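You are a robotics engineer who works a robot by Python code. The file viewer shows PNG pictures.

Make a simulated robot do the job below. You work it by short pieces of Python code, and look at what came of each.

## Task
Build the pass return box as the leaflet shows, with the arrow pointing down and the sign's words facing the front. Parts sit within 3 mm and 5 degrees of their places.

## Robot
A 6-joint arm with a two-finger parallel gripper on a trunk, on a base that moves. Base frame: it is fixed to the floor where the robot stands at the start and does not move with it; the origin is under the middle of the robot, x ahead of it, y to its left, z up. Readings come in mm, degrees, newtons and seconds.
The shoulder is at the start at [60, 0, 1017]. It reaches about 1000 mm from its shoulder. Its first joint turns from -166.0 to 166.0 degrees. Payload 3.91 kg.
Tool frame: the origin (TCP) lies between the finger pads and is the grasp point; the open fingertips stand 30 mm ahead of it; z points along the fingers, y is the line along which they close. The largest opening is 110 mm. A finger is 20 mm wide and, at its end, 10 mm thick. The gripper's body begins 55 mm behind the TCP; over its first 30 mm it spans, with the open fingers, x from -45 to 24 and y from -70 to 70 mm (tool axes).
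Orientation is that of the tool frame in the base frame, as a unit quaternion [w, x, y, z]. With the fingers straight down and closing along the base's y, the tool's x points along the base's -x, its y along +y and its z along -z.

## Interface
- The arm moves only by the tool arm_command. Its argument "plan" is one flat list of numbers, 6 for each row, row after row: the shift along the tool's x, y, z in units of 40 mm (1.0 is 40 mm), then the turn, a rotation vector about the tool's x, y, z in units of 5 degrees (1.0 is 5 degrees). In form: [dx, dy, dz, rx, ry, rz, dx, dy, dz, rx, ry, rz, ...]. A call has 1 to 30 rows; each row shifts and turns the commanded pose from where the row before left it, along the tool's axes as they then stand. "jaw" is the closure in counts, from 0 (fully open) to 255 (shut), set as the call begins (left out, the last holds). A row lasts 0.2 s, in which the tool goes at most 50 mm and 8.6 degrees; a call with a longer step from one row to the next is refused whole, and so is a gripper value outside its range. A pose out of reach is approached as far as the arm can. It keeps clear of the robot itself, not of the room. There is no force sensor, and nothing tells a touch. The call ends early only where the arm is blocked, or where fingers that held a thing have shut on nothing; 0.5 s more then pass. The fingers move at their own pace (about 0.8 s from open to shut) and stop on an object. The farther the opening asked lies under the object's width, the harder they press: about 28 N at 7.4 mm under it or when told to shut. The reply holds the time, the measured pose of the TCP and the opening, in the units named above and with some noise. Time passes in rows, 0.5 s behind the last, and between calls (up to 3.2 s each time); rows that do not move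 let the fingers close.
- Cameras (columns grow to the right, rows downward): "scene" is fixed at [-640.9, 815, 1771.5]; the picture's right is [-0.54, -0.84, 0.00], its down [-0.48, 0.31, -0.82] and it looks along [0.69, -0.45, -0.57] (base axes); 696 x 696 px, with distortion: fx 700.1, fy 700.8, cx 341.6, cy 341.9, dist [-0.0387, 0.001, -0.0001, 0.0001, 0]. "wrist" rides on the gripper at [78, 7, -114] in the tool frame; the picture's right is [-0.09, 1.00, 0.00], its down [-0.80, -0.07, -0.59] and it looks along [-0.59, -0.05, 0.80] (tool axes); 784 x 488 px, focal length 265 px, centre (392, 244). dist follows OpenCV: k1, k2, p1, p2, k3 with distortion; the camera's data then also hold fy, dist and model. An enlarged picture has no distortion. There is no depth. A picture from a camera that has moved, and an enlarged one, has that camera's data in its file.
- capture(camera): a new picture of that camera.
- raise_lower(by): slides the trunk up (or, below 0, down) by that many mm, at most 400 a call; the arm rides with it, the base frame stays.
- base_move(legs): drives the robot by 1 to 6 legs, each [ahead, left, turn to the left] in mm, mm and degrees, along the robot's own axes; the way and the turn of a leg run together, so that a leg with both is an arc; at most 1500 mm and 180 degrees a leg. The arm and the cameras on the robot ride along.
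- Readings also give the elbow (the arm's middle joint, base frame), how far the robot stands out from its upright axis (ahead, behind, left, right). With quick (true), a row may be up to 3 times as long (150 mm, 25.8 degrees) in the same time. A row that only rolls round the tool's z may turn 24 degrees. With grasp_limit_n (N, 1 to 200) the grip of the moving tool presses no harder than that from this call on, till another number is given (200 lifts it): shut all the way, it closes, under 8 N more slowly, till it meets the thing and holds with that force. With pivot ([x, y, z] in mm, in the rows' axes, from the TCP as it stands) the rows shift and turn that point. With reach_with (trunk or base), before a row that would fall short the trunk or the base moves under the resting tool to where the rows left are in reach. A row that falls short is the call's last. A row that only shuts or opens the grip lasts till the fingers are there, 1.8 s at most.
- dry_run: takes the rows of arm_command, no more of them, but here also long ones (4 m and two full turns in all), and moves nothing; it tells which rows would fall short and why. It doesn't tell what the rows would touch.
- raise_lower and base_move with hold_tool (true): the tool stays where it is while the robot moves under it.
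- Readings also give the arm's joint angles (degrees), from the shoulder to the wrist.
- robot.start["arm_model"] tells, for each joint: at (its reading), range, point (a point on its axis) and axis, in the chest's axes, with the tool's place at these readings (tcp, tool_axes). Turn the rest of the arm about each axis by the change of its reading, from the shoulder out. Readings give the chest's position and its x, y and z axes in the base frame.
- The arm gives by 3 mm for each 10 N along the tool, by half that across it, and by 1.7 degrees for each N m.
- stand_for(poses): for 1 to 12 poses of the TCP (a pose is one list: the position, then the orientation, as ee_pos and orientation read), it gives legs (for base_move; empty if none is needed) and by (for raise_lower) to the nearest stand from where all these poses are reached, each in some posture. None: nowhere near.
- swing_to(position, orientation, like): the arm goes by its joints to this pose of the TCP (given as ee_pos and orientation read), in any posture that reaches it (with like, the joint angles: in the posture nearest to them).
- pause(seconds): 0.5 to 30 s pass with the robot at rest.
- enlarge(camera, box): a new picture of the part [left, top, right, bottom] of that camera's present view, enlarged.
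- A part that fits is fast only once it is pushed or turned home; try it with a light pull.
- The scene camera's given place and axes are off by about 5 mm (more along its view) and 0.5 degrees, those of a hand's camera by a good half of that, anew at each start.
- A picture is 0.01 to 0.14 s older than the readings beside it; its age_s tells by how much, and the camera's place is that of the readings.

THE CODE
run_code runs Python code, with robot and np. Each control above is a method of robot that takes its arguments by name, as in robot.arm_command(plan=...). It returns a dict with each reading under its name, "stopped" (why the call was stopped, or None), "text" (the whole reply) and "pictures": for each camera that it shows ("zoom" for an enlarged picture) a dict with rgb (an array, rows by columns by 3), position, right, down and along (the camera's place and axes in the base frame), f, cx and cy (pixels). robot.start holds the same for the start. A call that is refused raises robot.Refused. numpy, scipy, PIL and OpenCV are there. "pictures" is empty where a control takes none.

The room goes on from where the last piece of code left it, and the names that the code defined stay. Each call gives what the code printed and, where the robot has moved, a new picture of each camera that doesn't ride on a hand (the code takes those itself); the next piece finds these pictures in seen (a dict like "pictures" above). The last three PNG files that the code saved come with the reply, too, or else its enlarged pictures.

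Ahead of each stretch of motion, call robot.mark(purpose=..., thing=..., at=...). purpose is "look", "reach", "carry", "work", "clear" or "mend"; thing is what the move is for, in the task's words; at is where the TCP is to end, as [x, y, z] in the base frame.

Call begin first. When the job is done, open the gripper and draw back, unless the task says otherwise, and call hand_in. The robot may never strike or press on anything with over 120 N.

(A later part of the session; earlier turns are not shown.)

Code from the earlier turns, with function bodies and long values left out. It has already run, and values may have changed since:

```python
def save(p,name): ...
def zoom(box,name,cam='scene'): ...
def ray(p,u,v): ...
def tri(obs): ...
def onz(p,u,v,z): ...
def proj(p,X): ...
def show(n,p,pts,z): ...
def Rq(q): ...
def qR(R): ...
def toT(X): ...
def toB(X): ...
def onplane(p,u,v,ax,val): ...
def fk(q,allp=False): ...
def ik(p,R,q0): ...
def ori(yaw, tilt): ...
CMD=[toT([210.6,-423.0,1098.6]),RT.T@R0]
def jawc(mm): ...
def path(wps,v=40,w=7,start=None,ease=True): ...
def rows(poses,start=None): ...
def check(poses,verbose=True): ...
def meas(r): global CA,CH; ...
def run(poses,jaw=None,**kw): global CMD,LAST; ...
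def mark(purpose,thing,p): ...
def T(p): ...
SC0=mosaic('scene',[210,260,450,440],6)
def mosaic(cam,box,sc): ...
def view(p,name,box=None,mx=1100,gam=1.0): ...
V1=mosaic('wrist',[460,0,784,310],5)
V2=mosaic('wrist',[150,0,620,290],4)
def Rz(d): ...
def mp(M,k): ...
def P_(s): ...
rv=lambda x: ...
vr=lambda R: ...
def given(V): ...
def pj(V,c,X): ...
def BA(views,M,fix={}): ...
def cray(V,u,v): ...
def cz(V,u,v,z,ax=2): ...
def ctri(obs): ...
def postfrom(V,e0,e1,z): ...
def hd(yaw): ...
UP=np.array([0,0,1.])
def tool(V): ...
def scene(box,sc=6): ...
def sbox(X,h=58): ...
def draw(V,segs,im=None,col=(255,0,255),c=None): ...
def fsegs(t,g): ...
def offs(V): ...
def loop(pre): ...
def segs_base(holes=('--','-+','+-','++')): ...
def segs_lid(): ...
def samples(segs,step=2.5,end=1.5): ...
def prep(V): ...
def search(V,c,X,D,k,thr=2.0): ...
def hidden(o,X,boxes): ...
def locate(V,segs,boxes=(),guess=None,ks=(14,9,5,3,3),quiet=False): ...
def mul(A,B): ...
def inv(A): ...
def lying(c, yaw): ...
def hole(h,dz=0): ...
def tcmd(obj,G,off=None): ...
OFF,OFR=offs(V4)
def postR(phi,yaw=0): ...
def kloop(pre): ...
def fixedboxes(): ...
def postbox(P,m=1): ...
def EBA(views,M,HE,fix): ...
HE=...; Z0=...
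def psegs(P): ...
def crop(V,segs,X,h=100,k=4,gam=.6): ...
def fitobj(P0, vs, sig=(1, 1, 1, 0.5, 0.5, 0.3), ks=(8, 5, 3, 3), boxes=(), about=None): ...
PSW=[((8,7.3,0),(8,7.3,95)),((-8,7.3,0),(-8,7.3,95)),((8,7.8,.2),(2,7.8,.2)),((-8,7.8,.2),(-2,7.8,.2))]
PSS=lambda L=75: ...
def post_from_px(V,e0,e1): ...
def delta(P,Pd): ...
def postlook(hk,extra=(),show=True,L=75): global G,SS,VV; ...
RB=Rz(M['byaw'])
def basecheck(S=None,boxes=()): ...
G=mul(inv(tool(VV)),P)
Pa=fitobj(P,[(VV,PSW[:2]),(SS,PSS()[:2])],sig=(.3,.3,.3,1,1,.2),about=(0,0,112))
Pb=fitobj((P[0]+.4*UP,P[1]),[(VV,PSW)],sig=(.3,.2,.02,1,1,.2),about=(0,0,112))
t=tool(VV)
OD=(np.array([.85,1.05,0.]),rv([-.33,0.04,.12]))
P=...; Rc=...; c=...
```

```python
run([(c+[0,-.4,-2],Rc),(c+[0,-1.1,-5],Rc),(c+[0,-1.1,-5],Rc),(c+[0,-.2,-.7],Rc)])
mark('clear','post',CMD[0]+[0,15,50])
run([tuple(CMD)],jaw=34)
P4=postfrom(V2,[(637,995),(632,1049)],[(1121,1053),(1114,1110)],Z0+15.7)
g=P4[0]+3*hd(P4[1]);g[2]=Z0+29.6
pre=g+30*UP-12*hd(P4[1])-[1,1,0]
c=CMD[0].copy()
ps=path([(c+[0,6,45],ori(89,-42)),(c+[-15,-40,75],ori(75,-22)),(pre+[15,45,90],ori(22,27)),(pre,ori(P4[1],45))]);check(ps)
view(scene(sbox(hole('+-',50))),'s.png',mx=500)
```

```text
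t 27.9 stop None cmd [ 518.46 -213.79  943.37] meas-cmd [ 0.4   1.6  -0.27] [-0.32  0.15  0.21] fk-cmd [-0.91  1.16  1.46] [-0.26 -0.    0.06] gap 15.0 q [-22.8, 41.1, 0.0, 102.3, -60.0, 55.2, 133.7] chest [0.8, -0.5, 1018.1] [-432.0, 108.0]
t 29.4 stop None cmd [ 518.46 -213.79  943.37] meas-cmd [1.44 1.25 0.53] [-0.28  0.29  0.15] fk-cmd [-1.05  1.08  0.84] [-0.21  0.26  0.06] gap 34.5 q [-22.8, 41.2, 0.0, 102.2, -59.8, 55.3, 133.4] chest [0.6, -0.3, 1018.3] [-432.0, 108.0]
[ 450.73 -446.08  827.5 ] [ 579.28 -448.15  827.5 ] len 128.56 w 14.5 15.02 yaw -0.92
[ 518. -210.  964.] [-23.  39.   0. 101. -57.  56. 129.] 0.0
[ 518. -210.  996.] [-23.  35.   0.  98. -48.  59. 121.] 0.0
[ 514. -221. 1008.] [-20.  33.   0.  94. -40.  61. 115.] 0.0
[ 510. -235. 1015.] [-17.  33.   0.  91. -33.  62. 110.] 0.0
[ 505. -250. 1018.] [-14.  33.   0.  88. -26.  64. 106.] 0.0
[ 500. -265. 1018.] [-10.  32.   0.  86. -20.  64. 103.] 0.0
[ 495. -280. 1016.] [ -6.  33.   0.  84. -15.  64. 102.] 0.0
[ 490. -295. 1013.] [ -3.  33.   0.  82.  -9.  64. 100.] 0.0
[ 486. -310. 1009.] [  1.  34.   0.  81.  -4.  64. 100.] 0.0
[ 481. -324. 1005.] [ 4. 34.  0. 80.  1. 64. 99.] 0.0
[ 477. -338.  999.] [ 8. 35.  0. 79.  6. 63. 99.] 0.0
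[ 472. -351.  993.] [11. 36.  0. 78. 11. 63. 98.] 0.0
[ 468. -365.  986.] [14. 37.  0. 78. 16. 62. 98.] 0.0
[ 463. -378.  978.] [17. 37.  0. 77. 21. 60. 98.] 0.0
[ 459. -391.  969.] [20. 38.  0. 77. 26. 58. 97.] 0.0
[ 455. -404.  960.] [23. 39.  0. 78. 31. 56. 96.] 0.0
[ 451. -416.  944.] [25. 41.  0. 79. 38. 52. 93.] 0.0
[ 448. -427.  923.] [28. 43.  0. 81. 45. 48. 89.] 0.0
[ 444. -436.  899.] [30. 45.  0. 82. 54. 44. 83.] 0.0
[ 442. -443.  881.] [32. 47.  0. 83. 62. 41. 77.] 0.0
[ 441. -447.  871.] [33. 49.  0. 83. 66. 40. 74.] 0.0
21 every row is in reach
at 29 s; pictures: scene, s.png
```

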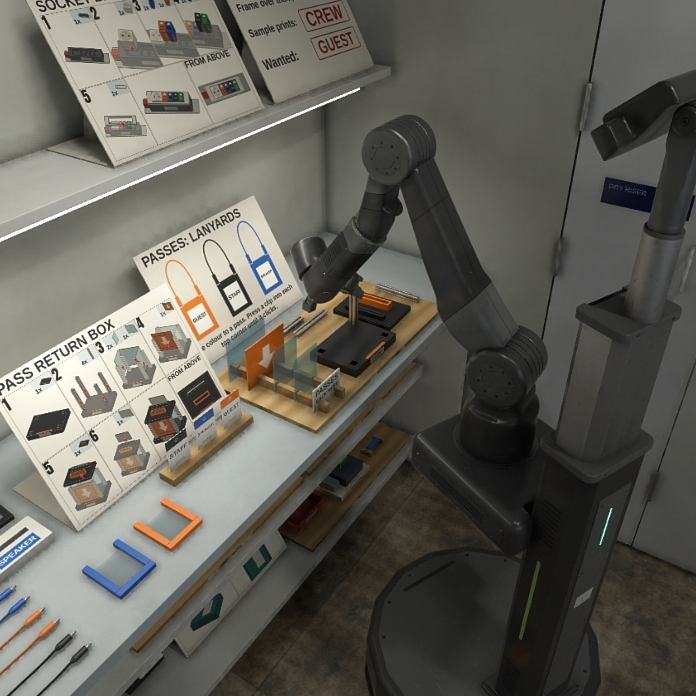

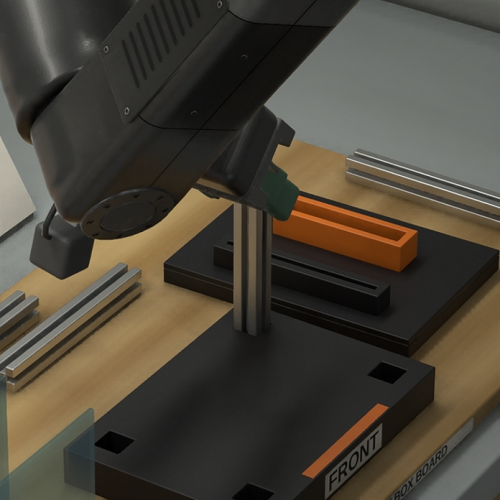

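```python
mark('reach','post',g)
run(ps)
POSTS={'+-':(hole('+-',-17),RB)}
pb=lambda m=1.5:[postbox(P,m) for P in POSTS.values()]
V6=mosaic('wrist',[0,0,520,290],3);t=locate(V6,segs_base(('--','-+','++'))+segs_lid(),fixedboxes()+pb())
PW=fitobj(lying(P4[0]+64.5*hd(P4[1]),P4[1]),[(V6,PSW)],sig=(1,1,.05,.03,.03,1),ks=(6,3,2));print(PW[0])
view(draw(V6,psegs(PW)+segs_base()+segs_lid()),'v.png')
```

```text
t 34.6 stop None cmd [ 440.74 -446.93  871.4 ] meas-cmd [ 0.92  1.37 -0.6 ] [-0.04  0.15 -0.01] fk-cmd [-0.33  1.74  0.99] [-0.07  0.03  0.01] gap 34.5 q [32.9, 48.4, 0.0, 83.7, 66.1, 39.8, 73.6] chest [1.2, -1.4, 1017.5] [-432.0, 108.0]
locate n 349 inl 0.99 med 0.16 dx [-0.41 -0.03  0.36  0.12 -0.05 -0.02] | tool [ 441.67 -446.52  871.31] off [ 0.93  0.41 -0.09] [ 0.04  0.08 -0.05]
fit dx [-1.31  0.27 -0.   -0.   -0.   -0.13] sd [0.11 0.21 0.05 0.03 0.03 0.22] [[-0.2, 1.4, 0.1, -0.1]]
[ 578.9  -447.89  819.8 ]
at 35 s; pictures: scene, v.png
```

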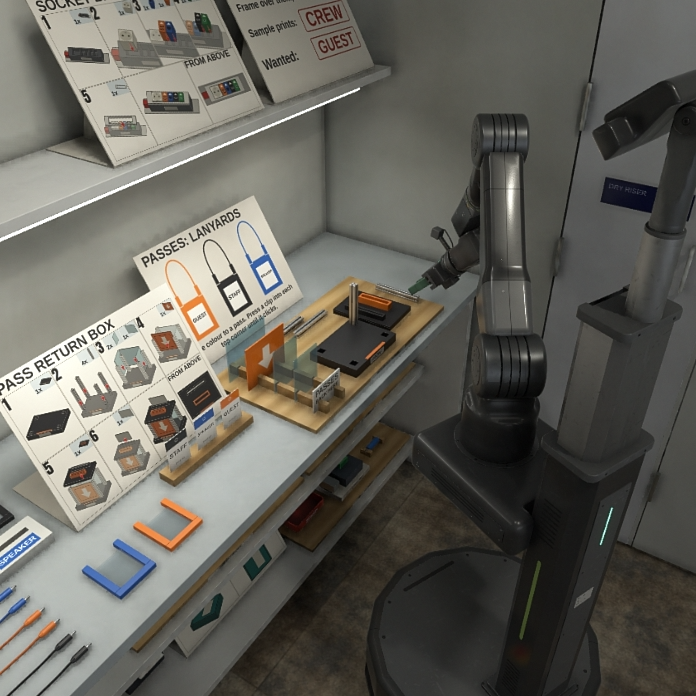

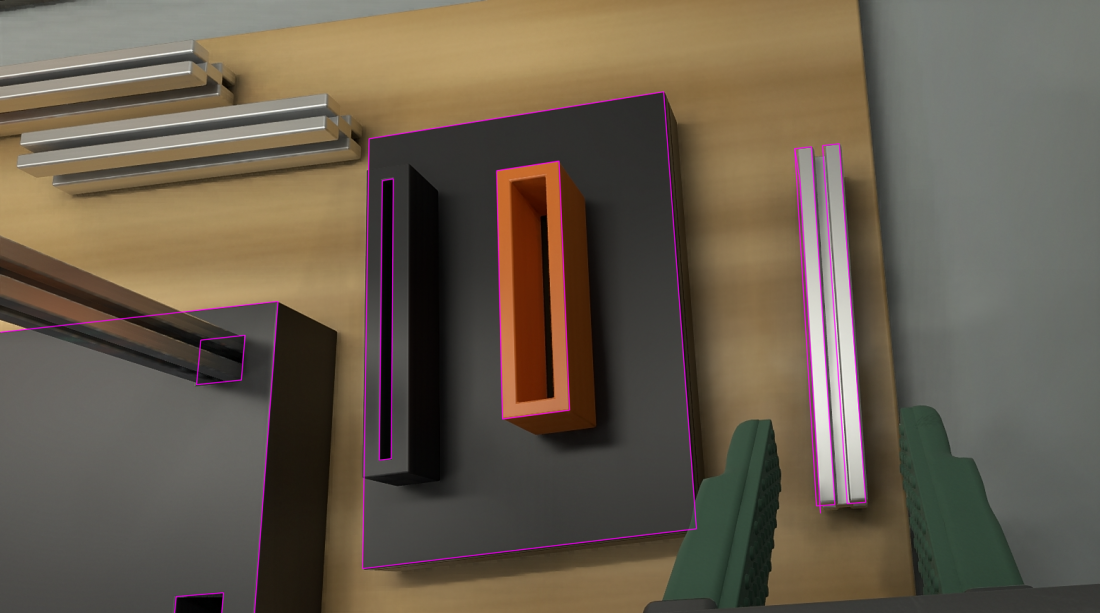

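```python
def grasp_post(V,PW):
    global OFF,OFR,G,VG,VGz
    OFF,OFR=offs(V);a=-PW[1][:,2];yaw=np.degrees(np.arctan2(a[1],a[0]))
    g=PW[0]-127*a;g[2]=Z0+29.6
    mark('reach','post',g)
    run(path([(g-OFF,OFR.T@ori(yaw,45))],v=20))
    run([tuple(CMD)],jaw=0)
    VG=mosaic('wrist',[0,0,520,290],3);t=locate(VG,segs_base([k for k in ('--','-+','++','+-') if k not in POSTS])+segs_lid(),fixedboxes()+pb())
    VGz=mosaic('wrist',[315,30,446,260],6);VGz['c']=VG['c']
    PW=fitobj(PW,[(VGz,PSW)],sig=(1,1,.05,.03,.03,1),ks=(10,6,3,3));G=mul(inv(t),PW);print('G',G[0],vr(G[1]))
    a=crop(VGz,psegs(PW),PW[0]+8*UP,120,2,1);b=crop(VGz,psegs(PW),PW[0]+8*UP+130*PW[1][:,2],120,2,1);view(np.hstack([a['rgb'],b['rgb']]),'g.png')
    OFF,OFR=offs(VG);return PW,yaw
PW,yaw=grasp_post(V6,PW)
h=hole('--');OD=(np.array([.9,1.,0.2]),rv([-.2,0.04,.1]))
ps=path([tcmd((PW[0]+[-2,0,36],postR(4,yaw-90)),G),tcmd((np.array([520,-345,885.]),postR(42,-52)),G),tcmd((h+[10,-12,36],postR(83,-7)),G,OD),tcmd((h+[0,0,8],RB),G,OD)])+[tcmd((h+[0,0,3],RB),G,OD)];check(ps)
print([mul(p,G)[0].round() for p in ps])
```

```text
t 36.2 stop None cmd [ 450.99 -445.95  841.49] meas-cmd [-0.62  0.78  0.71] [0.08 0.06 0.13] fk-cmd [-0.94  2.14  2.01] [-0.03  0.04  0.1 ] gap 34.5 q [32.3, 52.1, 0.0, 82.7, 69.5, 38.4, 69.8] chest [1.2, -1.5, 1017.5] [-432.0, 108.0]
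t 37.0 stop None cmd [ 450.99 -445.95  841.49] meas-cmd [-0.47  0.38  0.11] [0.11 0.21 0.12] fk-cmd [-0.92  1.44  2.22] [0.02 0.1  0.03] gap 15.4 q [32.3, 52.1, 0.0, 82.6, 69.3, 38.4, 70.1] chest [1.2, -1.5, 1017.5] [-432.0, 108.0]
locate n 339 inl 0.92 med 0.24 dx [-0.27  0.41 -0.    0.    0.   -0.1 ] | tool [ 450.95 -445.4   842.23] off [-0.04  0.54  0.74] [ 0.14  0.19 -0.01]
fit dx [-0.01  0.03 -0.    0.   -0.   -0.05] sd [0.07 0.08 0.05 0.03 0.03 0.08] [[-0.1, 0.1, 0.2, 0.2]]
G [ 74.82   0.22 106.2 ] [-100.85 -100.76   41.99]
[ 451. -446.  863.] [31. 50.  0. 82. 64. 38. 76.] 0.0
[ 451. -446.  900.] [29. 45.  0. 82. 51. 39. 91.] 0.0
[ 452. -442.  925.] [ 26.  42.   0.  80.  39.  42. 100.] 0.0
[ 453. -437.  941.] [ 24.  41.   0.  79.  31.  46. 104.] 0.0
[ 454. -431.  953.] [ 22.  40.   0.  78.  25.  50. 106.] 0.0
[ 455. -425.  963.] [ 20.  40.   0.  77.  20.  54. 107.] 0.0
[ 455. -418.  971.] [ 19.  39.   0.  75.  15.  58. 106.] 0.0
[ 456. -411.  978.] [ 17.  39.   0.  75.  10.  61. 105.] 0.0
[ 457. -402.  984.] [ 15.  39.   0.  74.   6.  64. 104.] 0.0
[ 457. -392.  987.] [ 12.  39.   0.  74.   2.  66. 104.] 0.0
[ 456. -378.  990.] [  9.  38.   0.  76.  -3.  67. 103.] 0.0
[ 455. -362.  993.] [  6.  37.   0.  79.  -8.  66. 103.] 0.0
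[ 454. -345.  995.] [  3.  35.   0.  83. -13.  65. 104.] 0.0
[ 452. -328.  996.] [ -0.  34.   0.  87. -18.  63. 106.] 0.0
[ 450. -310.  998.] [ -4.  32.   0.  91. -24.  61. 108.] 0.0
[ 448. -291.  999.] [ -7.  31.   0.  95. -30.  59. 111.] 0.0
[ 445. -273.  999.] [-11.  30.   0. 100. -36.  57. 114.] 0.0
[ 442. -254. 1000.] [-15.  29.   0. 104. -43.  56. 119.] 0.0
[ 437. -234.  998.] [-19.  28.   0. 109. -50.  56. 124.] 0.0
[ 432. -219.  981.] [-21.  29.   0. 114. -58.  54. 132.] 0.0
[ 428. -211.  970.] [-22.  30.   0. 117. -62.  53. 137.] 0.0
[ 428. -211.  965.] [-22.  31.   0. 117. -63.  53. 138.] 0.0
22 every row is in reach
[array([ 578., -449.,  837.]), array([ 576., -447.,  864.]), array([ 572., -436.,  876.]), array([ 568., -423.,  882.]), array([ 562., -409.,  886.]), array([ 556., -395.,  887.]), array([ 548., -382.,  888.]), array([ 539., -368.,  887.]), array([ 529., -355.,  886.]), array([ 517., -342.,  883.]), array([ 505., -328.,  881.]), array([ 494., -315.,  878.]), array([ 483., -302.,  876.]), array([ 473., -291.,  874.]), array([ 464., -280.,  872.]), array([ 456., -271.,  871.]), array([ 449., -261.,  870.]), array([ 443., -252.,  870.]), array([ 436., -243.,  868.]), array([ 431., -237.,  852.]), array([ 428., -233.,  842.]), array([ 428., -233.,  837.])]
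at 37 s; pictures: scene, g.png
```

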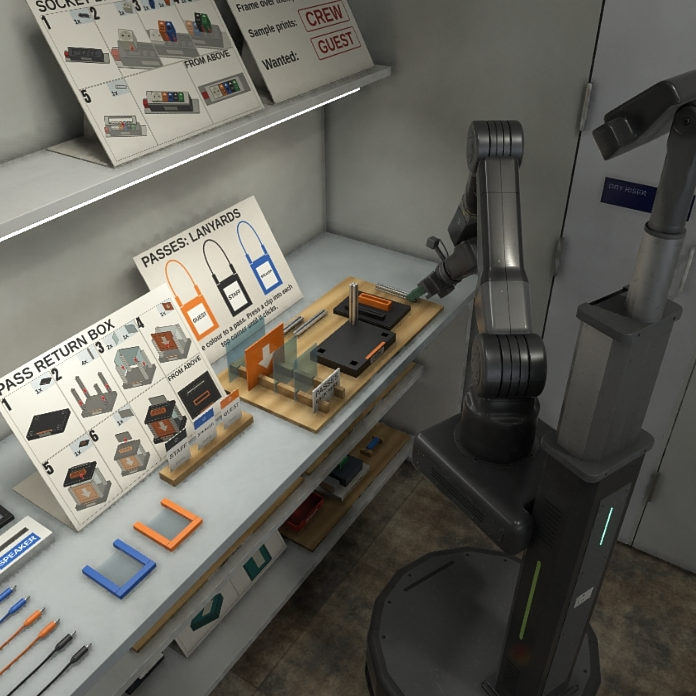

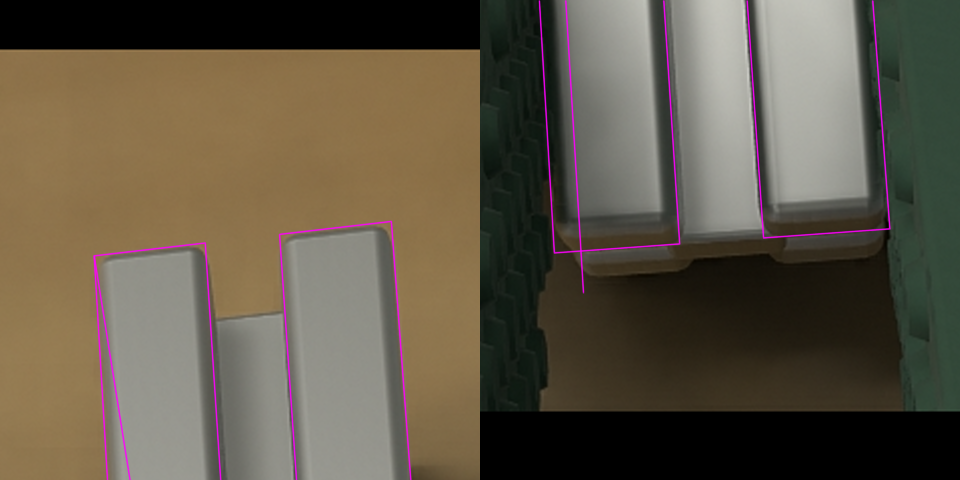

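```python
mark('carry','post',ps[-1][0]-20*UP)
run(ps)
_sb=segs_base
def segs_base(holes=None): return _sb([k for k in ('--','-+','++','+-') if k not in POSTS] if holes is None else holes)
P=postlook('--',pb(),L=60)
```

```text
t 41.9 stop None cmd [ 428.26 -211.36  965.28] meas-cmd [0.21 3.19 0.72] [-0.08  0.08 -0.06] fk-cmd [-1.02  2.24  0.33] [-0.03  0.04  0.04] gap 15.4 q [-22.5, 30.9, 0.0, 117.1, -62.6, 52.7, 138.1] chest [-0.2, 0.0, 1017.5] [-432.0, 108.0]
locate n 269 inl 0.91 med 0.29 dx [-0.58 -0.64 -0.22  0.04 -0.07  0.06] | tool [ 428.85 -208.99  965.23] off [ 0.59  2.37 -0.05] [-0.02 -0.03  0.14]
prior [-0.14  1.77  2.68]
fit dx [-0.02 -0.1  -0.34 -0.01  0.08 -0.04] sd [0.1  0.27 0.23 0.2  0.09 0.19] [[0.1, 0.2, -0.0, 0.0], [-0.5, -0.6, 0.3]]
post-hole [-0.31  1.64  2.34] [ 0.17  0.01 -0.01]
at 42 s; pictures: scene, v.png
```

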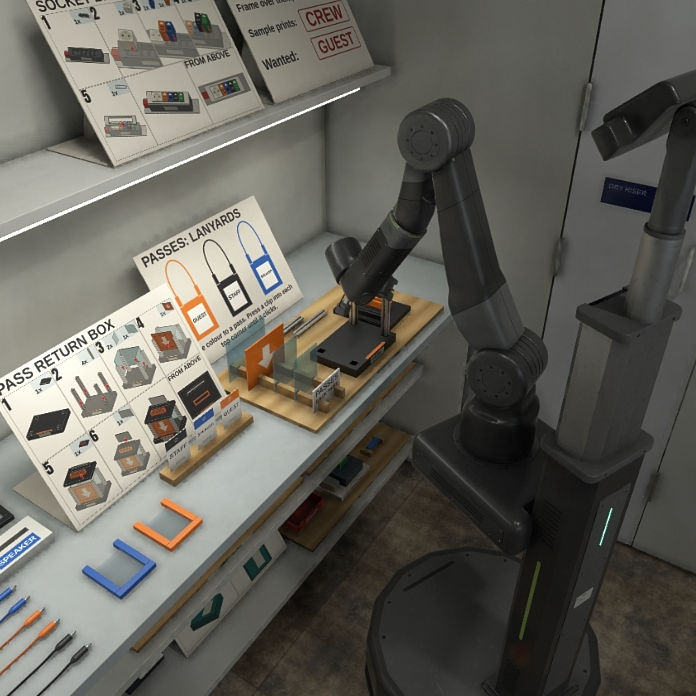

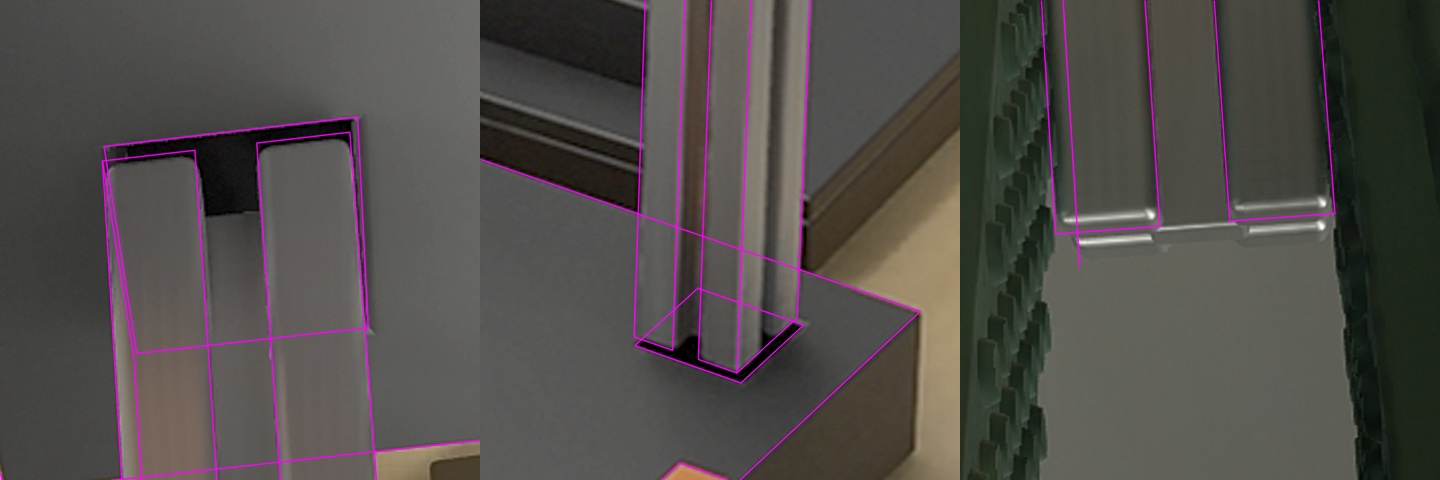

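```python
G=mul(inv(tool(VV)),P)
run([(CMD[0]+[.3,-1.3,-1.3],CMD[1])])
P=postlook('--',pb(),L=60)
```

```text
t 43.1 stop None cmd [ 428.56 -212.66  963.98] meas-cmd [-0.13  1.22  0.52] [0.11 0.07 0.01] fk-cmd [-0.6   0.68  0.74] [-0.01 -0.07 -0.05] gap 15.4 q [-22.0, 31.1, 0.0, 117.0, -63.0, 52.4, 138.2] chest [-0.2, 0.0, 1017.5] [-432.0, 108.0]
locate n 263 inl 0.9 med 0.28 dx [ 0.2   0.01 -0.39 -0.06 -0.07  0.1 ] | tool [ 429.41 -211.71  963.89] off [ 0.84  0.95 -0.1 ] [ 0.02 -0.04  0.1 ]
prior [ 0.26 -0.99  0.98]
fit dx [-0.01 -0.04 -0.13 -0.06 -0.01 -0.03] sd [0.1  0.27 0.22 0.2  0.09 0.19] [[0.0, 0.0, 0.1, 0.0], [-0.0, -0.1, 0.4]]
post-hole [ 0.27 -1.14  0.85] [ 0.15 -0.02 -0.07]
at 43 s; pictures: scene, v.png
```

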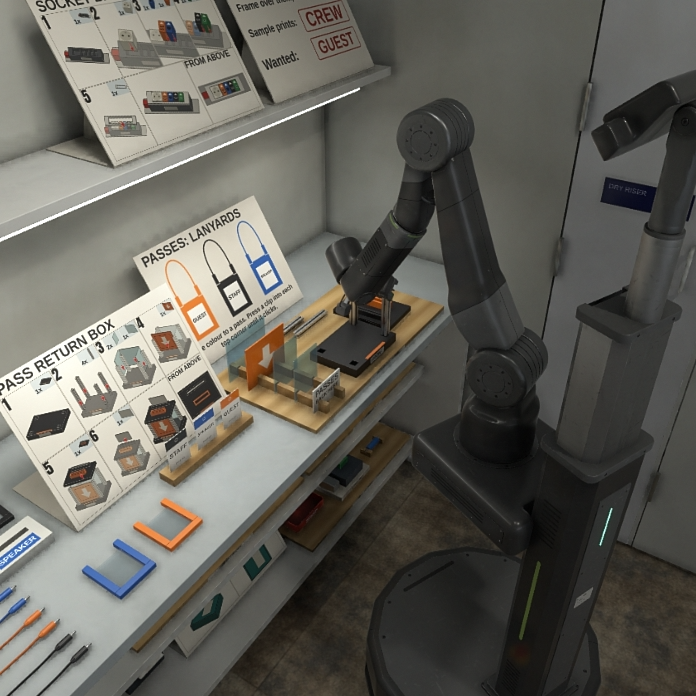

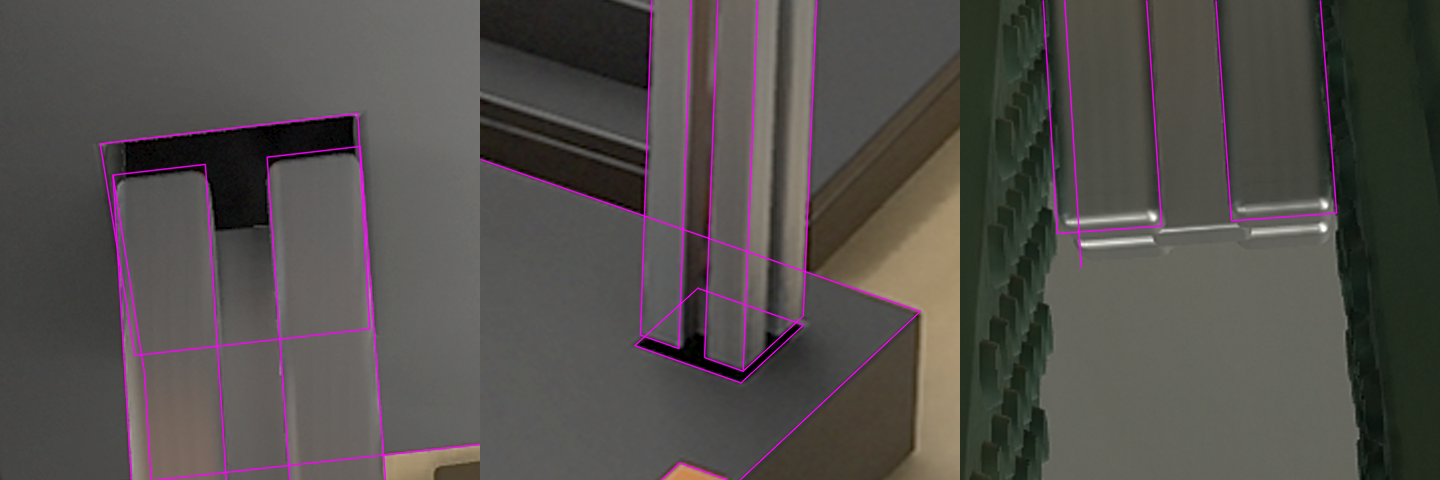

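```python
OS=np.array([.8,1.05,0.])
def feed(hk,P,L=60):
    t=tool(VV);e=P[0]-hole(hk);c=t[0]-[e[0],e[1],0]-OS;Rc=CMD[1];c[2]=CMD[0][2]-e[2]
    run([(c+min(e[2],1.2)*UP,Rc),(c+min(e[2],.6)*UP,Rc),(c-.5*UP,Rc),(c-2.5*UP,Rc),(c-5.5*UP,Rc)])
    return postlook(hk,pb(),L=L)
def seat(hk,P,L=60):
    c,Rc=delta(P,(hole(hk,-17),RB))
    run([(c+[0,0,6],Rc),(c+[0,0,1],Rc),(c+[0,-.6,-3],Rc),(c+[0,-1.4,-6.5],Rc)])
    P=postlook(hk,pb(),L=L);return P,c,Rc
P=feed('--',P)
if P[0][2]-hole('--')[2]<-4: P,c,Rc=seat('--',P)
```

```text
t 44.4 stop None cmd [ 428.34 -211.62  957.63] meas-cmd [ 0.87  2.14 -0.63] [-0.13 -0.15  0.21] fk-cmd [-0.7   1.04  0.84] [-0.18 -0.12  0.09] gap 15.4 q [-22.1, 31.9, 0.0, 117.5, -64.1, 51.9, 139.8] chest [-0.1, 0.0, 1017.5] [-432.0, 108.0]
locate n 232 inl 0.89 med 0.34 dx [-0.84 -0.58  0.65  0.02 -0.   -0.1 ] | tool [ 428.86 -210.18  957.6 ] off [ 0.53  1.44 -0.03] [-0.09 -0.13  0.09]
prior [-0.1   0.31 -5.27]
fit dx [-0.01 -0.1   0.   -0.27  0.01 -0.01] sd [0.11 0.27 0.3  0.26 0.1  0.2 ] [[0.2, 0.0], [-0.1, -0.2]]
post-hole [-0.13 -0.32 -5.27] [-0.17 -0.08 -0.07]
t 45.6 stop None cmd [ 428.62 -213.08  939.46] meas-cmd [0.39 1.93 6.64] [-0.69  0.02 -0.1 ] fk-cmd [0.16 2.23 5.64] [-0.81 -0.11 -0.06] gap 15.4 q [-21.9, 34.0, 0.0, 117.9, -66.3, 51.2, 142.8] chest [-1.2, 0.8, 1017.3] [-432.0, 108.0]
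locate n 246 inl 0.89 med 0.4 dx [-0.78  0.15 -0.33 -0.02 -0.16  0.01] | tool [ 429.09 -210.14  945.21] off [0.47 2.95 5.75] [-0.73 -0.2  -0.01]
prior [  0.08  -0.72 -17.46]
fit dx [-0.02 -0.03  0.   -0.04  0.08 -0.01] sd [0.11 0.27 0.3  0.27 0.11 0.2 ] [[0.2, -0.1], [-0.1, -0.1]]
post-hole [ -0.1   -0.83 -17.46] [-0.42  0.01 -0.09]
at 46 s; pictures: scene, v.png
```

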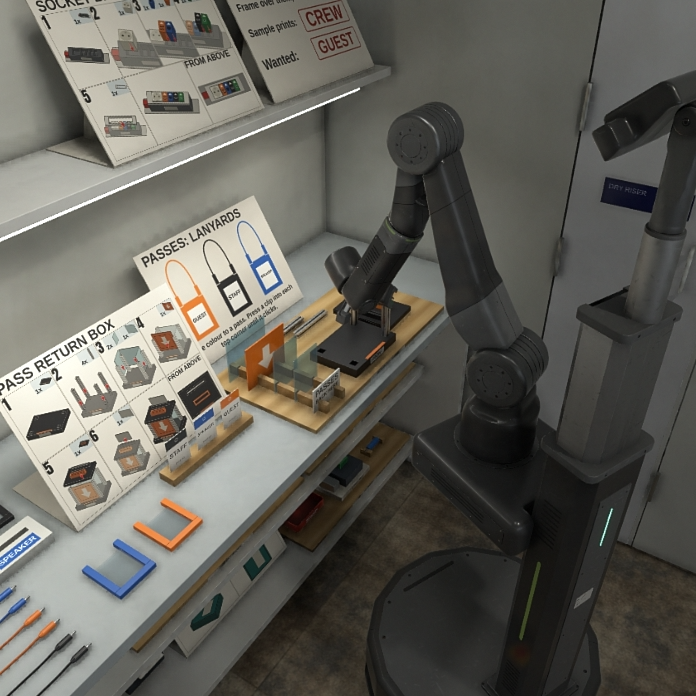

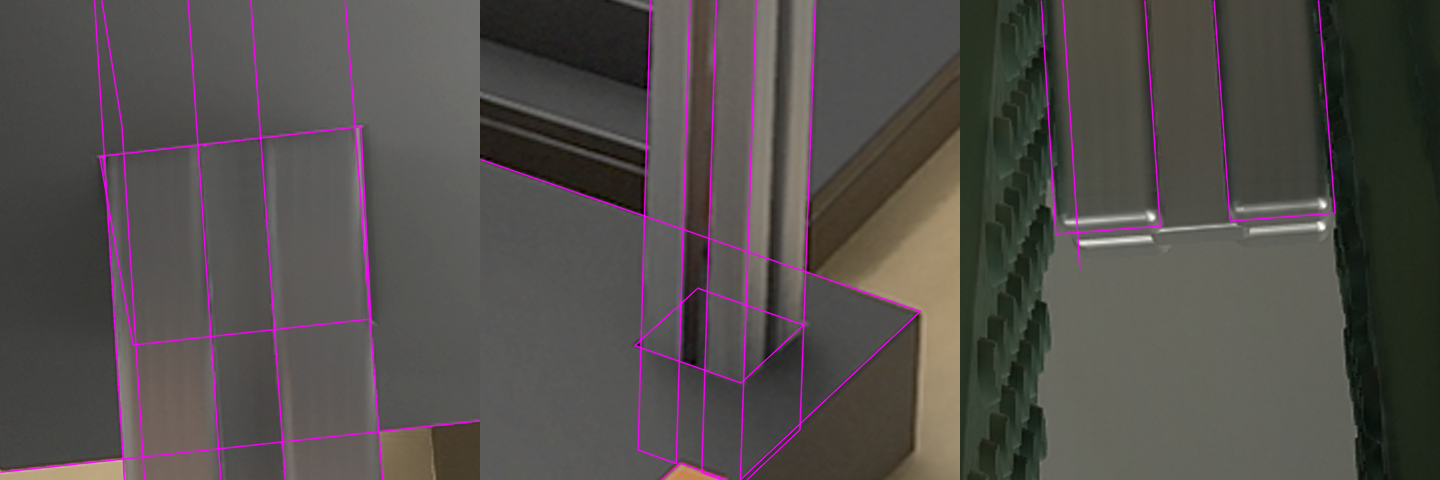

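```python
def release(hk,c,Rc):
    mark('clear','post',c+[0,6,45])
    run([(c+[0,-.1,-.8],Rc)]);run([tuple(CMD)],jaw=32);POSTS[hk]=(hole(hk,-17),RB)
def prelook(PW0):
    V=mosaic('wrist',[0,0,520,290],3);t=locate(V,segs_base()+segs_lid(),fixedboxes()+pb())
    PW=fitobj(PW0,[(V,PSW)],sig=(1,1,.05,.03,.03,1),ks=(5,3,2));print(PW[0])
    view(draw(V,psegs(PW)+segs_base()+segs_lid()),'v.png',mx=900);return V,PW
release('--',c,Rc)
PW2=post_from_px(V1,[(913,1180),(950,1213)],[(1376,793),(1411,834)])
g=PW2[0]+127*PW2[1][:,2];g[2]=Z0+29.6;pre=g+[0,-12,30]-OS
ps=path([(c+[0,6,45],ori(90,-42)),(c+[50,-10,66],ori(90,-20)),(pre+[-18,8,105],ori(90,28)),(pre,ori(90,45))]);check(ps)
mark('reach','post',g);run(ps)
V7,PW=prelook(PW2)
```

```text
t 46.1 stop None cmd [ 428.62 -211.78  945.16] meas-cmd [ 0.53  0.46 -0.06] [-0.5   0.01 -0.03] fk-cmd [-0.67  0.75  0.82] [-0.42 -0.01 -0.02] gap 15.4 q [-21.8, 33.7, 0.0, 117.9, -65.8, 51.0, 142.1] chest [-0.7, 0.4, 1016.4] [-432.0, 108.0]
t 46.9 stop None cmd [ 428.62 -211.78  945.16] meas-cmd [0.84 0.65 0.14] [-0.07  0.29 -0.01] fk-cmd [-0.57  1.04  0.92] [-0.01  0.27  0.05] gap 32.2 q [-21.8, 33.6, 0.0, 117.7, -65.1, 50.9, 141.2] chest [-0.7, 0.4, 1016.7] [-432.0, 108.0]
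[ 621.85 -259.72  827.5 ] [ 622.05 -130.71  827.5 ] 129.00610616545458 89.90997873994995
[ 429. -209.  966.] [-22.  31.   0. 117. -62.  52. 137.] 0.0
[ 431. -206.  997.] [-22.  26.   0. 114. -53.  53. 126.] 0.0
[ 445. -211. 1006.] [-20.  25.   0. 108. -43.  53. 114.] 0.0
[ 462. -216. 1010.] [-18.  26.   0. 102. -33.  54. 104.] 0.0
[ 480. -222. 1012.] [-15.  27.   0.  96. -24.  56.  94.] 0.0
[ 497. -228. 1011.] [-12.  29.   0.  90. -15.  59.  86.] 0.0
[ 517. -234. 1009.] [-9. 32.  0. 83. -7. 63. 78.] 0.0
[ 536. -240. 1006.] [-7. 36.  0. 77.  0. 68. 73.] 0.0
[ 555. -246. 1001.] [-4. 40.  0. 70.  7. 73. 68.] 0.0
[ 573. -252.  995.] [-2. 44.  0. 64. 13. 78. 65.] 0.0
[ 589. -258.  987.] [-0. 48.  0. 58. 19. 84. 62.] 0.0
[ 602. -262.  978.] [ 2. 52.  0. 52. 24. 89. 61.] 0.0
[ 611. -266.  953.] [ 4. 57.  0. 48. 30. 92. 59.] 0.0
[ 617. -269.  915.] [ 5. 62.  0. 46. 34. 94. 57.] 0.0
[ 620. -270.  887.] [ 6. 66.  0. 43. 36. 95. 55.] 0.0
[ 621. -271.  871.] [ 6. 68.  0. 42. 38. 95. 54.] 0.0
16 every row is in reach
t 50.7 stop None cmd [ 621.05 -270.66  871.4 ] meas-cmd [ 0.53 -0.17 -0.7 ] [-0.23  0.27  0.21] fk-cmd [-1.36  1.18  0.07] [-0.26  0.17  0.13] gap 32.2 q [6.2, 67.7, 0.0, 42.7, 37.5, 95.0, 54.4] chest [2.5, 0.6, 1017.6] [-432.0, 108.0]
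locate n 252 inl 0.99 med 0.17 dx [ 0.29  0.51 -0.33  0.01 -0.01 -0.09] | tool [ 622.26 -270.39  870.61] off [ 1.21  0.27 -0.79] [-0.17  0.23  0.12]
fit dx [-0.28 -0.09 -0.    0.   -0.   -0.24] sd [0.21 0.11 0.05 0.03 0.03 0.21] [[-0.1, 0.5, -0.0, -0.0]]
[ 621.77 -130.7   819.8 ]
at 51 s; pictures: scene, v.png
```

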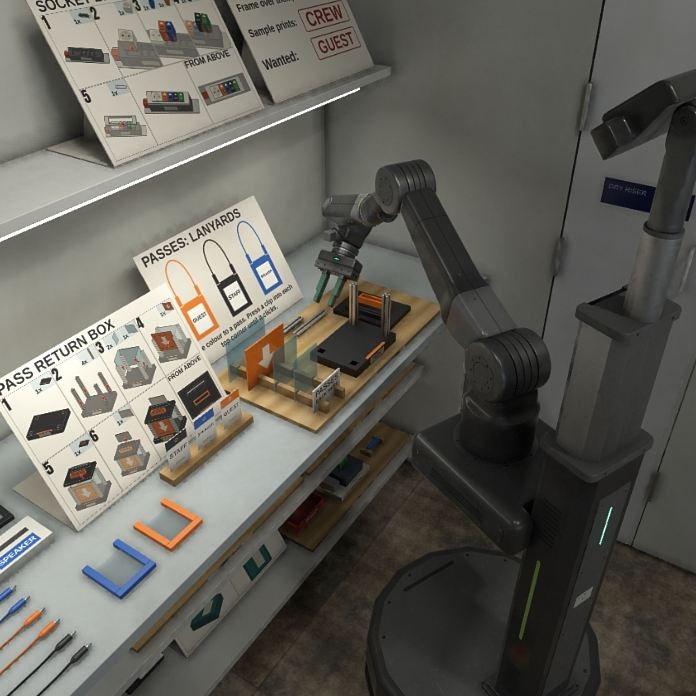

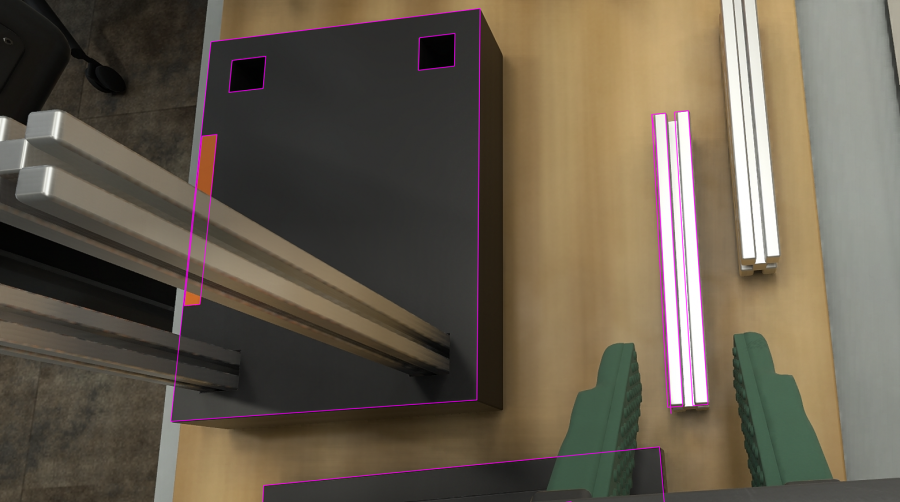

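```python
def boxpts(p,R,hs,st=6):
    ax=[np.linspace(-h,h,max(2,int(2*h/st)+1)) for h in hs];g=np.stack(np.meshgrid(*ax),-1).reshape(-1,3);g=g[(abs(abs(g)-hs)<1e-6).any(1)];return p+g@R.T
def bdist(X,p,R,hs):
    q=abs((X-p)@R)-hs;return np.linalg.norm(np.maximum(q,0),axis=1)+np.minimum(q.max(1),0)
def handboxes(gap):
    I=np.eye(3);A=lambda *x:np.array(x,float)
    return dict(f1=(A(0,gap/2+7,-12.5),I,A(10,7,42.5)),f2=(A(0,-gap/2-7,-12.5),I,A(10,7,42.5)),body=(A(-10.5,0,-80),I,A(34.5,73,25)),wrist=(A(0,0,-175),I,A(45,45,75)),cam=(HE[0]-13*HE[1][:,2],HE[1],A(19,19,19)))
PAN={}
for n,t1,t2,H in [('back',(92,493),(325,333),112),('front',(211,544),(437,376),112),('s1',(377,559),(517,451),112),('s2',(504,608),(638,497),112),('sign',(619,787),(775,648),60)]:
    b={'back':(118,739),'front':(231,788),'s1':(392,803),'s2':(513,855),'sign':(624,921)}[n]
    B=cz(SC0,*b,Z0);o,d=cray(SC0,*t1);s=(B-o)[:2]@d[:2]/(d[:2]@d[:2]);T1=o+s*d;T2=cz(SC0,*t2,T1[2]);yw=np.degrees(np.arctan2(*(T1-T2)[1::-1]))-90
    print(n,B,T1,T2,np.linalg.norm(T2-T1).round(1),yw.round(1));cc=(T1+T2)/2;cc[2]=(T1[2]+Z0)/2
    PAN[n]=(cc,Rz(yw),np.array([1.5,np.linalg.norm(T2-T1)/2,(T1[2]-Z0)/2]))
def clear(ps,gap,held=None,skip=(),extra={}):
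    obs={'post'+k:postbox(P,0) for k,P in POSTS.items()};obs.update(PAN);obs.update(zip(('base','lid','collar','holder'),fixedboxes()));obs.update(extra)
    obs['lany']=(np.array([800,-105,935.]),rv([0,30.4,0]),[2,210,152]);obs['leaf']=(np.array([672,350,925.]),Rz(1.8)@rv([0,29,0]),[2,220,143]);obs['passes']=(np.array([545,280,860.]),Rz(-5),[12,110,60]);obs['shelf']=(np.array([790,0,1318.]),np.eye(3),[110,600,11])
    out={}
    for n,(p,R,hs) in obs.items():
        if n in skip: continue
        X=boxpts(p,R,np.array(hs,float),6 if max(hs)<100 else 14);hb=handboxes(gap)
        if held is not None: hb['held']=held
        out[n]=min((round(float(bdist((X-t[0])@t[1],*b).min()),1),k,i) for i,t in enumerate(ps) for k,b in hb.items())
    print({k:v for k,v in out.items() if v[0]<40})
PW,yaw=grasp_post(V7,PW)
OD=(OS,rv([-.1,0.0,.1]));h=hole('-+')
ps=path([tcmd((PW[0]+[0,0,36],postR(4,yaw-90)),G),tcmd((np.array([590,-115,892.]),postR(40,0)),G),tcmd((h+[16,-3,36],postR(83,-.4)),G,OD),tcmd((h+[0,0,7],RB),G,OD)])+[tcmd((h+[0,0,2.5],RB),G,OD)];check(ps,False)
clear(ps,16,postbox(G,0))
```

```text
back [640.86  96.98 811.8 ] [639.99  96.13 923.58] [636.38 -34.76 923.58] 130.9 -1.6
front [586.21  97.14 811.8 ] [584.99  96.02 921.81] [583.73 -35.61 921.81] 131.6 -0.5
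s1 [530.6   72.09 811.8 ] [529.77  71.4  921.63] [528.52 -10.87 921.63] 82.3 -0.9
s2 [475.3   72.46 811.8 ] [474.13  71.54 922.05] [473.75  -9.68 922.05] 81.2 -0.3
sign [420.39  81.05 811.8 ] [420.47  81.12 872.25] [419.2  -15.88 872.25] 97.0 -0.7
t 51.5 stop None cmd [ 619.82 -257.97  842.19] meas-cmd [-0.02  0.84 -0.69] [-0.08  0.18  0.19] fk-cmd [-1.51  1.6   1.52] [-0.09 -0.01  0.14] gap 32.2 q [5.5, 69.0, 0.0, 45.1, 38.3, 91.4, 52.7] chest [2.6, 0.7, 1017.5] [-432.0, 108.0]
t 52.2 stop None cmd [ 619.82 -257.97  842.19] meas-cmd [-0.99  0.62  0.41] [0.05 0.13 0.04] fk-cmd [-1.91  0.62  1.52] [-0.09 -0.01  0.04] gap 15.3 q [5.6, 69.0, 0.0, 45.1, 38.3, 91.4, 52.7] chest [2.4, 0.6, 1017.5] [-432.0, 108.0]
locate n 180 inl 0.88 med 0.21 dx [ 0.19  1.07 -0.21 -0.19  0.16  0.1 ] | tool [ 620.07 -257.54  842.2 ] off [0.25 0.42 0.  ] [-0.16  0.18  0.08]
fit dx [ 0.03  0.15 -0.    0.   -0.   -0.5 ] sd [0.08 0.07 0.05 0.03 0.03 0.09] [[-0.5, 0.5, -0.2, -0.2]]
G [ 73.95   0.89 105.65] [-100.77 -101.18   42.21]
16 every row is in reach
{'post+-': (37.1, 'body', 1), 'base': (2.6, 'held', 15), 'lid': (17.7, 'held', 0), 'collar': (31.5, 'body', 0), 'holder': (34.0, 'f2', 0)}
at 52 s; pictures: scene, g.png
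```

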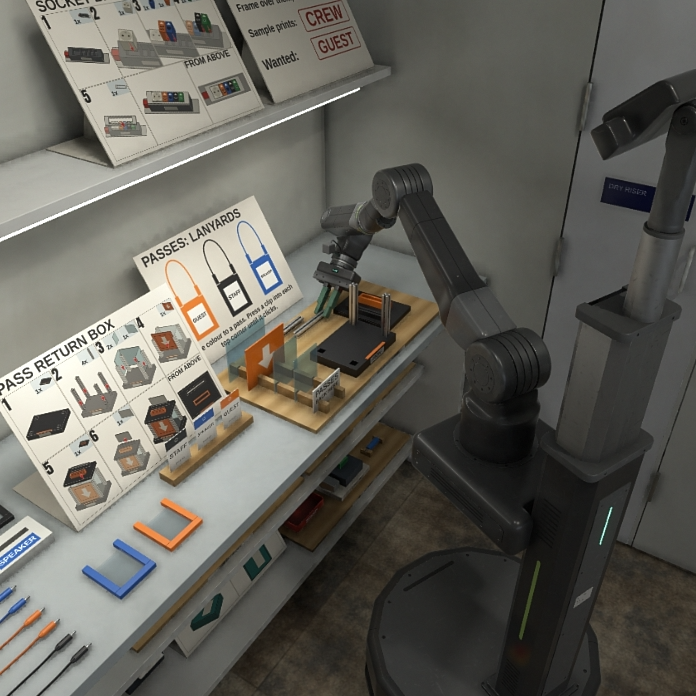

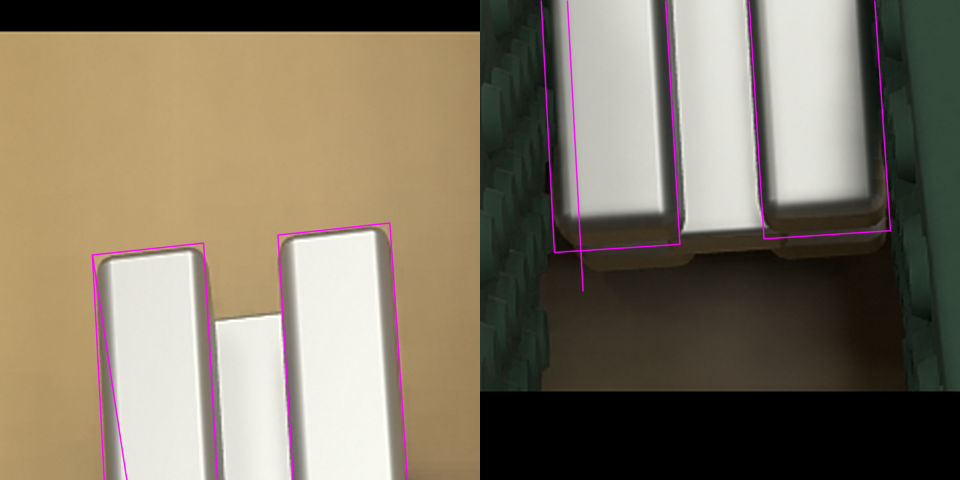

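```python
mark('carry','post',ps[-1][0]-20*UP)
run(ps)
P=postlook('-+',pb(),L=60);G=mul(inv(tool(VV)),P)
clear([(CMD[0]-20*UP,CMD[1])],16)
```

```text
t 56.1 stop None cmd [429.41 -71.46 964.02] meas-cmd [ 0.34  3.6  -0.12] [-0.3   0.43  0.22] fk-cmd [-0.4   1.54 -0.12] [-0.13  0.25  0.18] gap 15.2 q [-45.4, 32.2, 0.0, 113.5, -46.5, 64.4, 143.7] chest [0.7, -0.2, 1016.8] [-432.0, 108.0]
locate n 371 inl 0.96 med 0.37 dx [ 0.13 -0.41 -0.28  0.04 -0.09  0.03] | tool [430.31 -69.07 963.35] off [ 0.9   2.39 -0.67] [-0.22  0.3   0.23]
prior [-0.52  1.08  1.88]
fit dx [ 0.01 -0.13 -0.36 -0.06  0.35  0.  ] sd [0.11 0.27 0.23 0.2  0.09 0.19] [[0.1, 0.2, -0.3, 0.1], [-1.0, -0.6, -0.1]]
post-hole [-1.19  0.82  1.52] [-0.18  0.65  0.13]
{'s2': (31.8, 'cam', 0)}
at 56 s; pictures: scene, v.png
```

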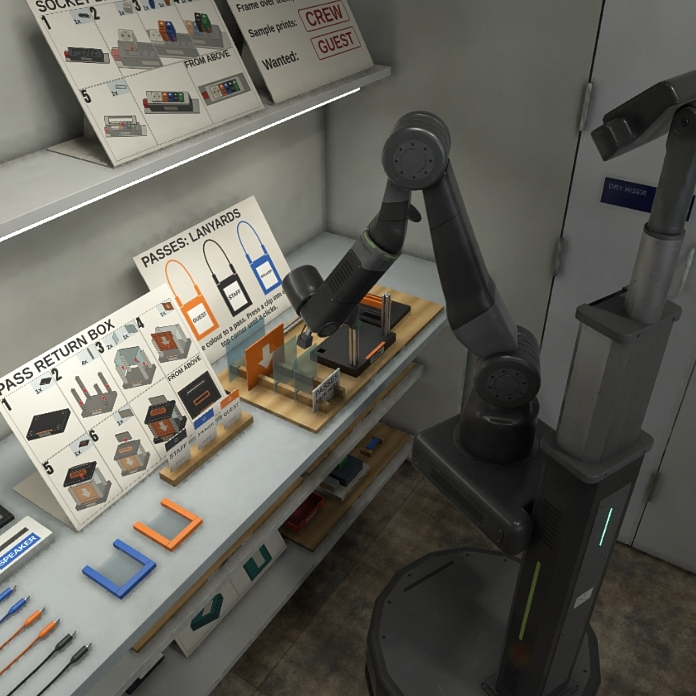

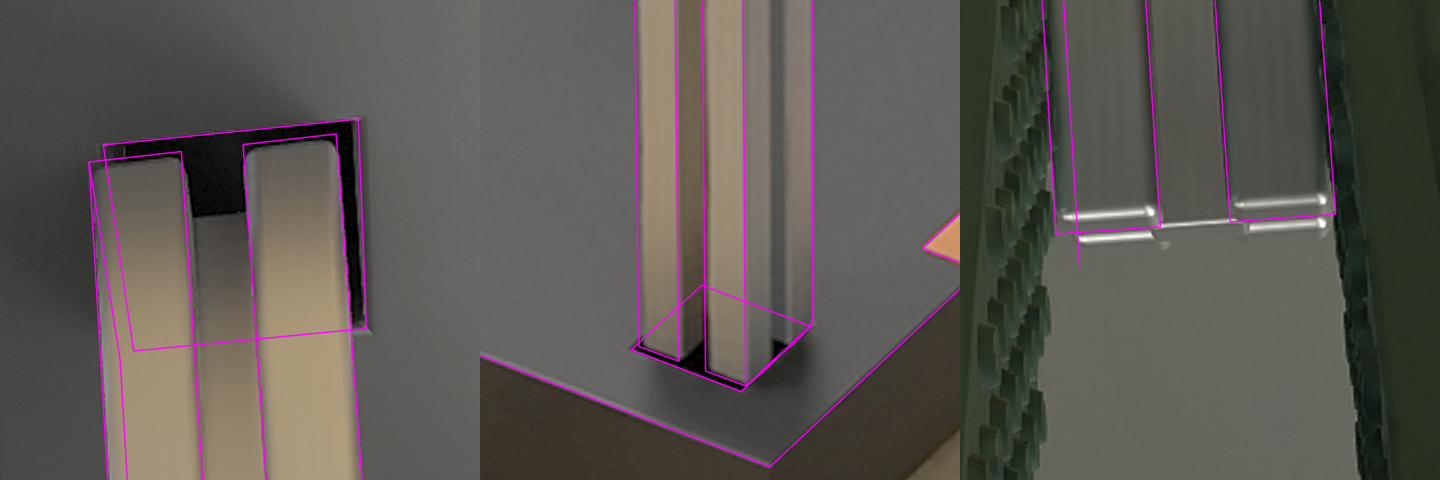

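```python
c,Rc=delta(P,(hole('-+',.5)+[0,.9,0],rv([-.18,.3,0])@RB))
run([(c,Rc)])
P=postlook('-+',pb(),L=60)
```

```text
t 56.8 stop None cmd [429.87 -71.38 963.  ] meas-cmd [-0.8   2.73 -0.2 ] [-0.44 -0.   -0.29] fk-cmd [-1.31  1.58 -0.44] [-0.36  0.09 -0.08] gap 15.2 q [-45.5, 32.4, 0.0, 113.7, -46.8, 64.3, 144.8] chest [0.6, -0.2, 1016.8] [-432.0, 108.0]
locate n 376 inl 0.95 med 0.36 dx [ 0.2  -0.04  0.17  0.04 -0.04  0.07] | tool [430.17 -69.02 962.5 ] off [ 0.3   2.36 -0.5 ] [-0.37 -0.03 -0.14]
prior [-0.02  0.55  0.73]
fit dx [ 0.01 -0.12 -0.25 -0.07  0.01  0.  ] sd [0.11 0.27 0.22 0.2  0.09 0.19] [[0.1, 0.1, -0.1, 0.1], [-1.0, -0.3, -0.6]]
post-hole [-0.05  0.3   0.47] [-0.4  -0.01 -0.36]
at 57 s; pictures: scene, v.png
```

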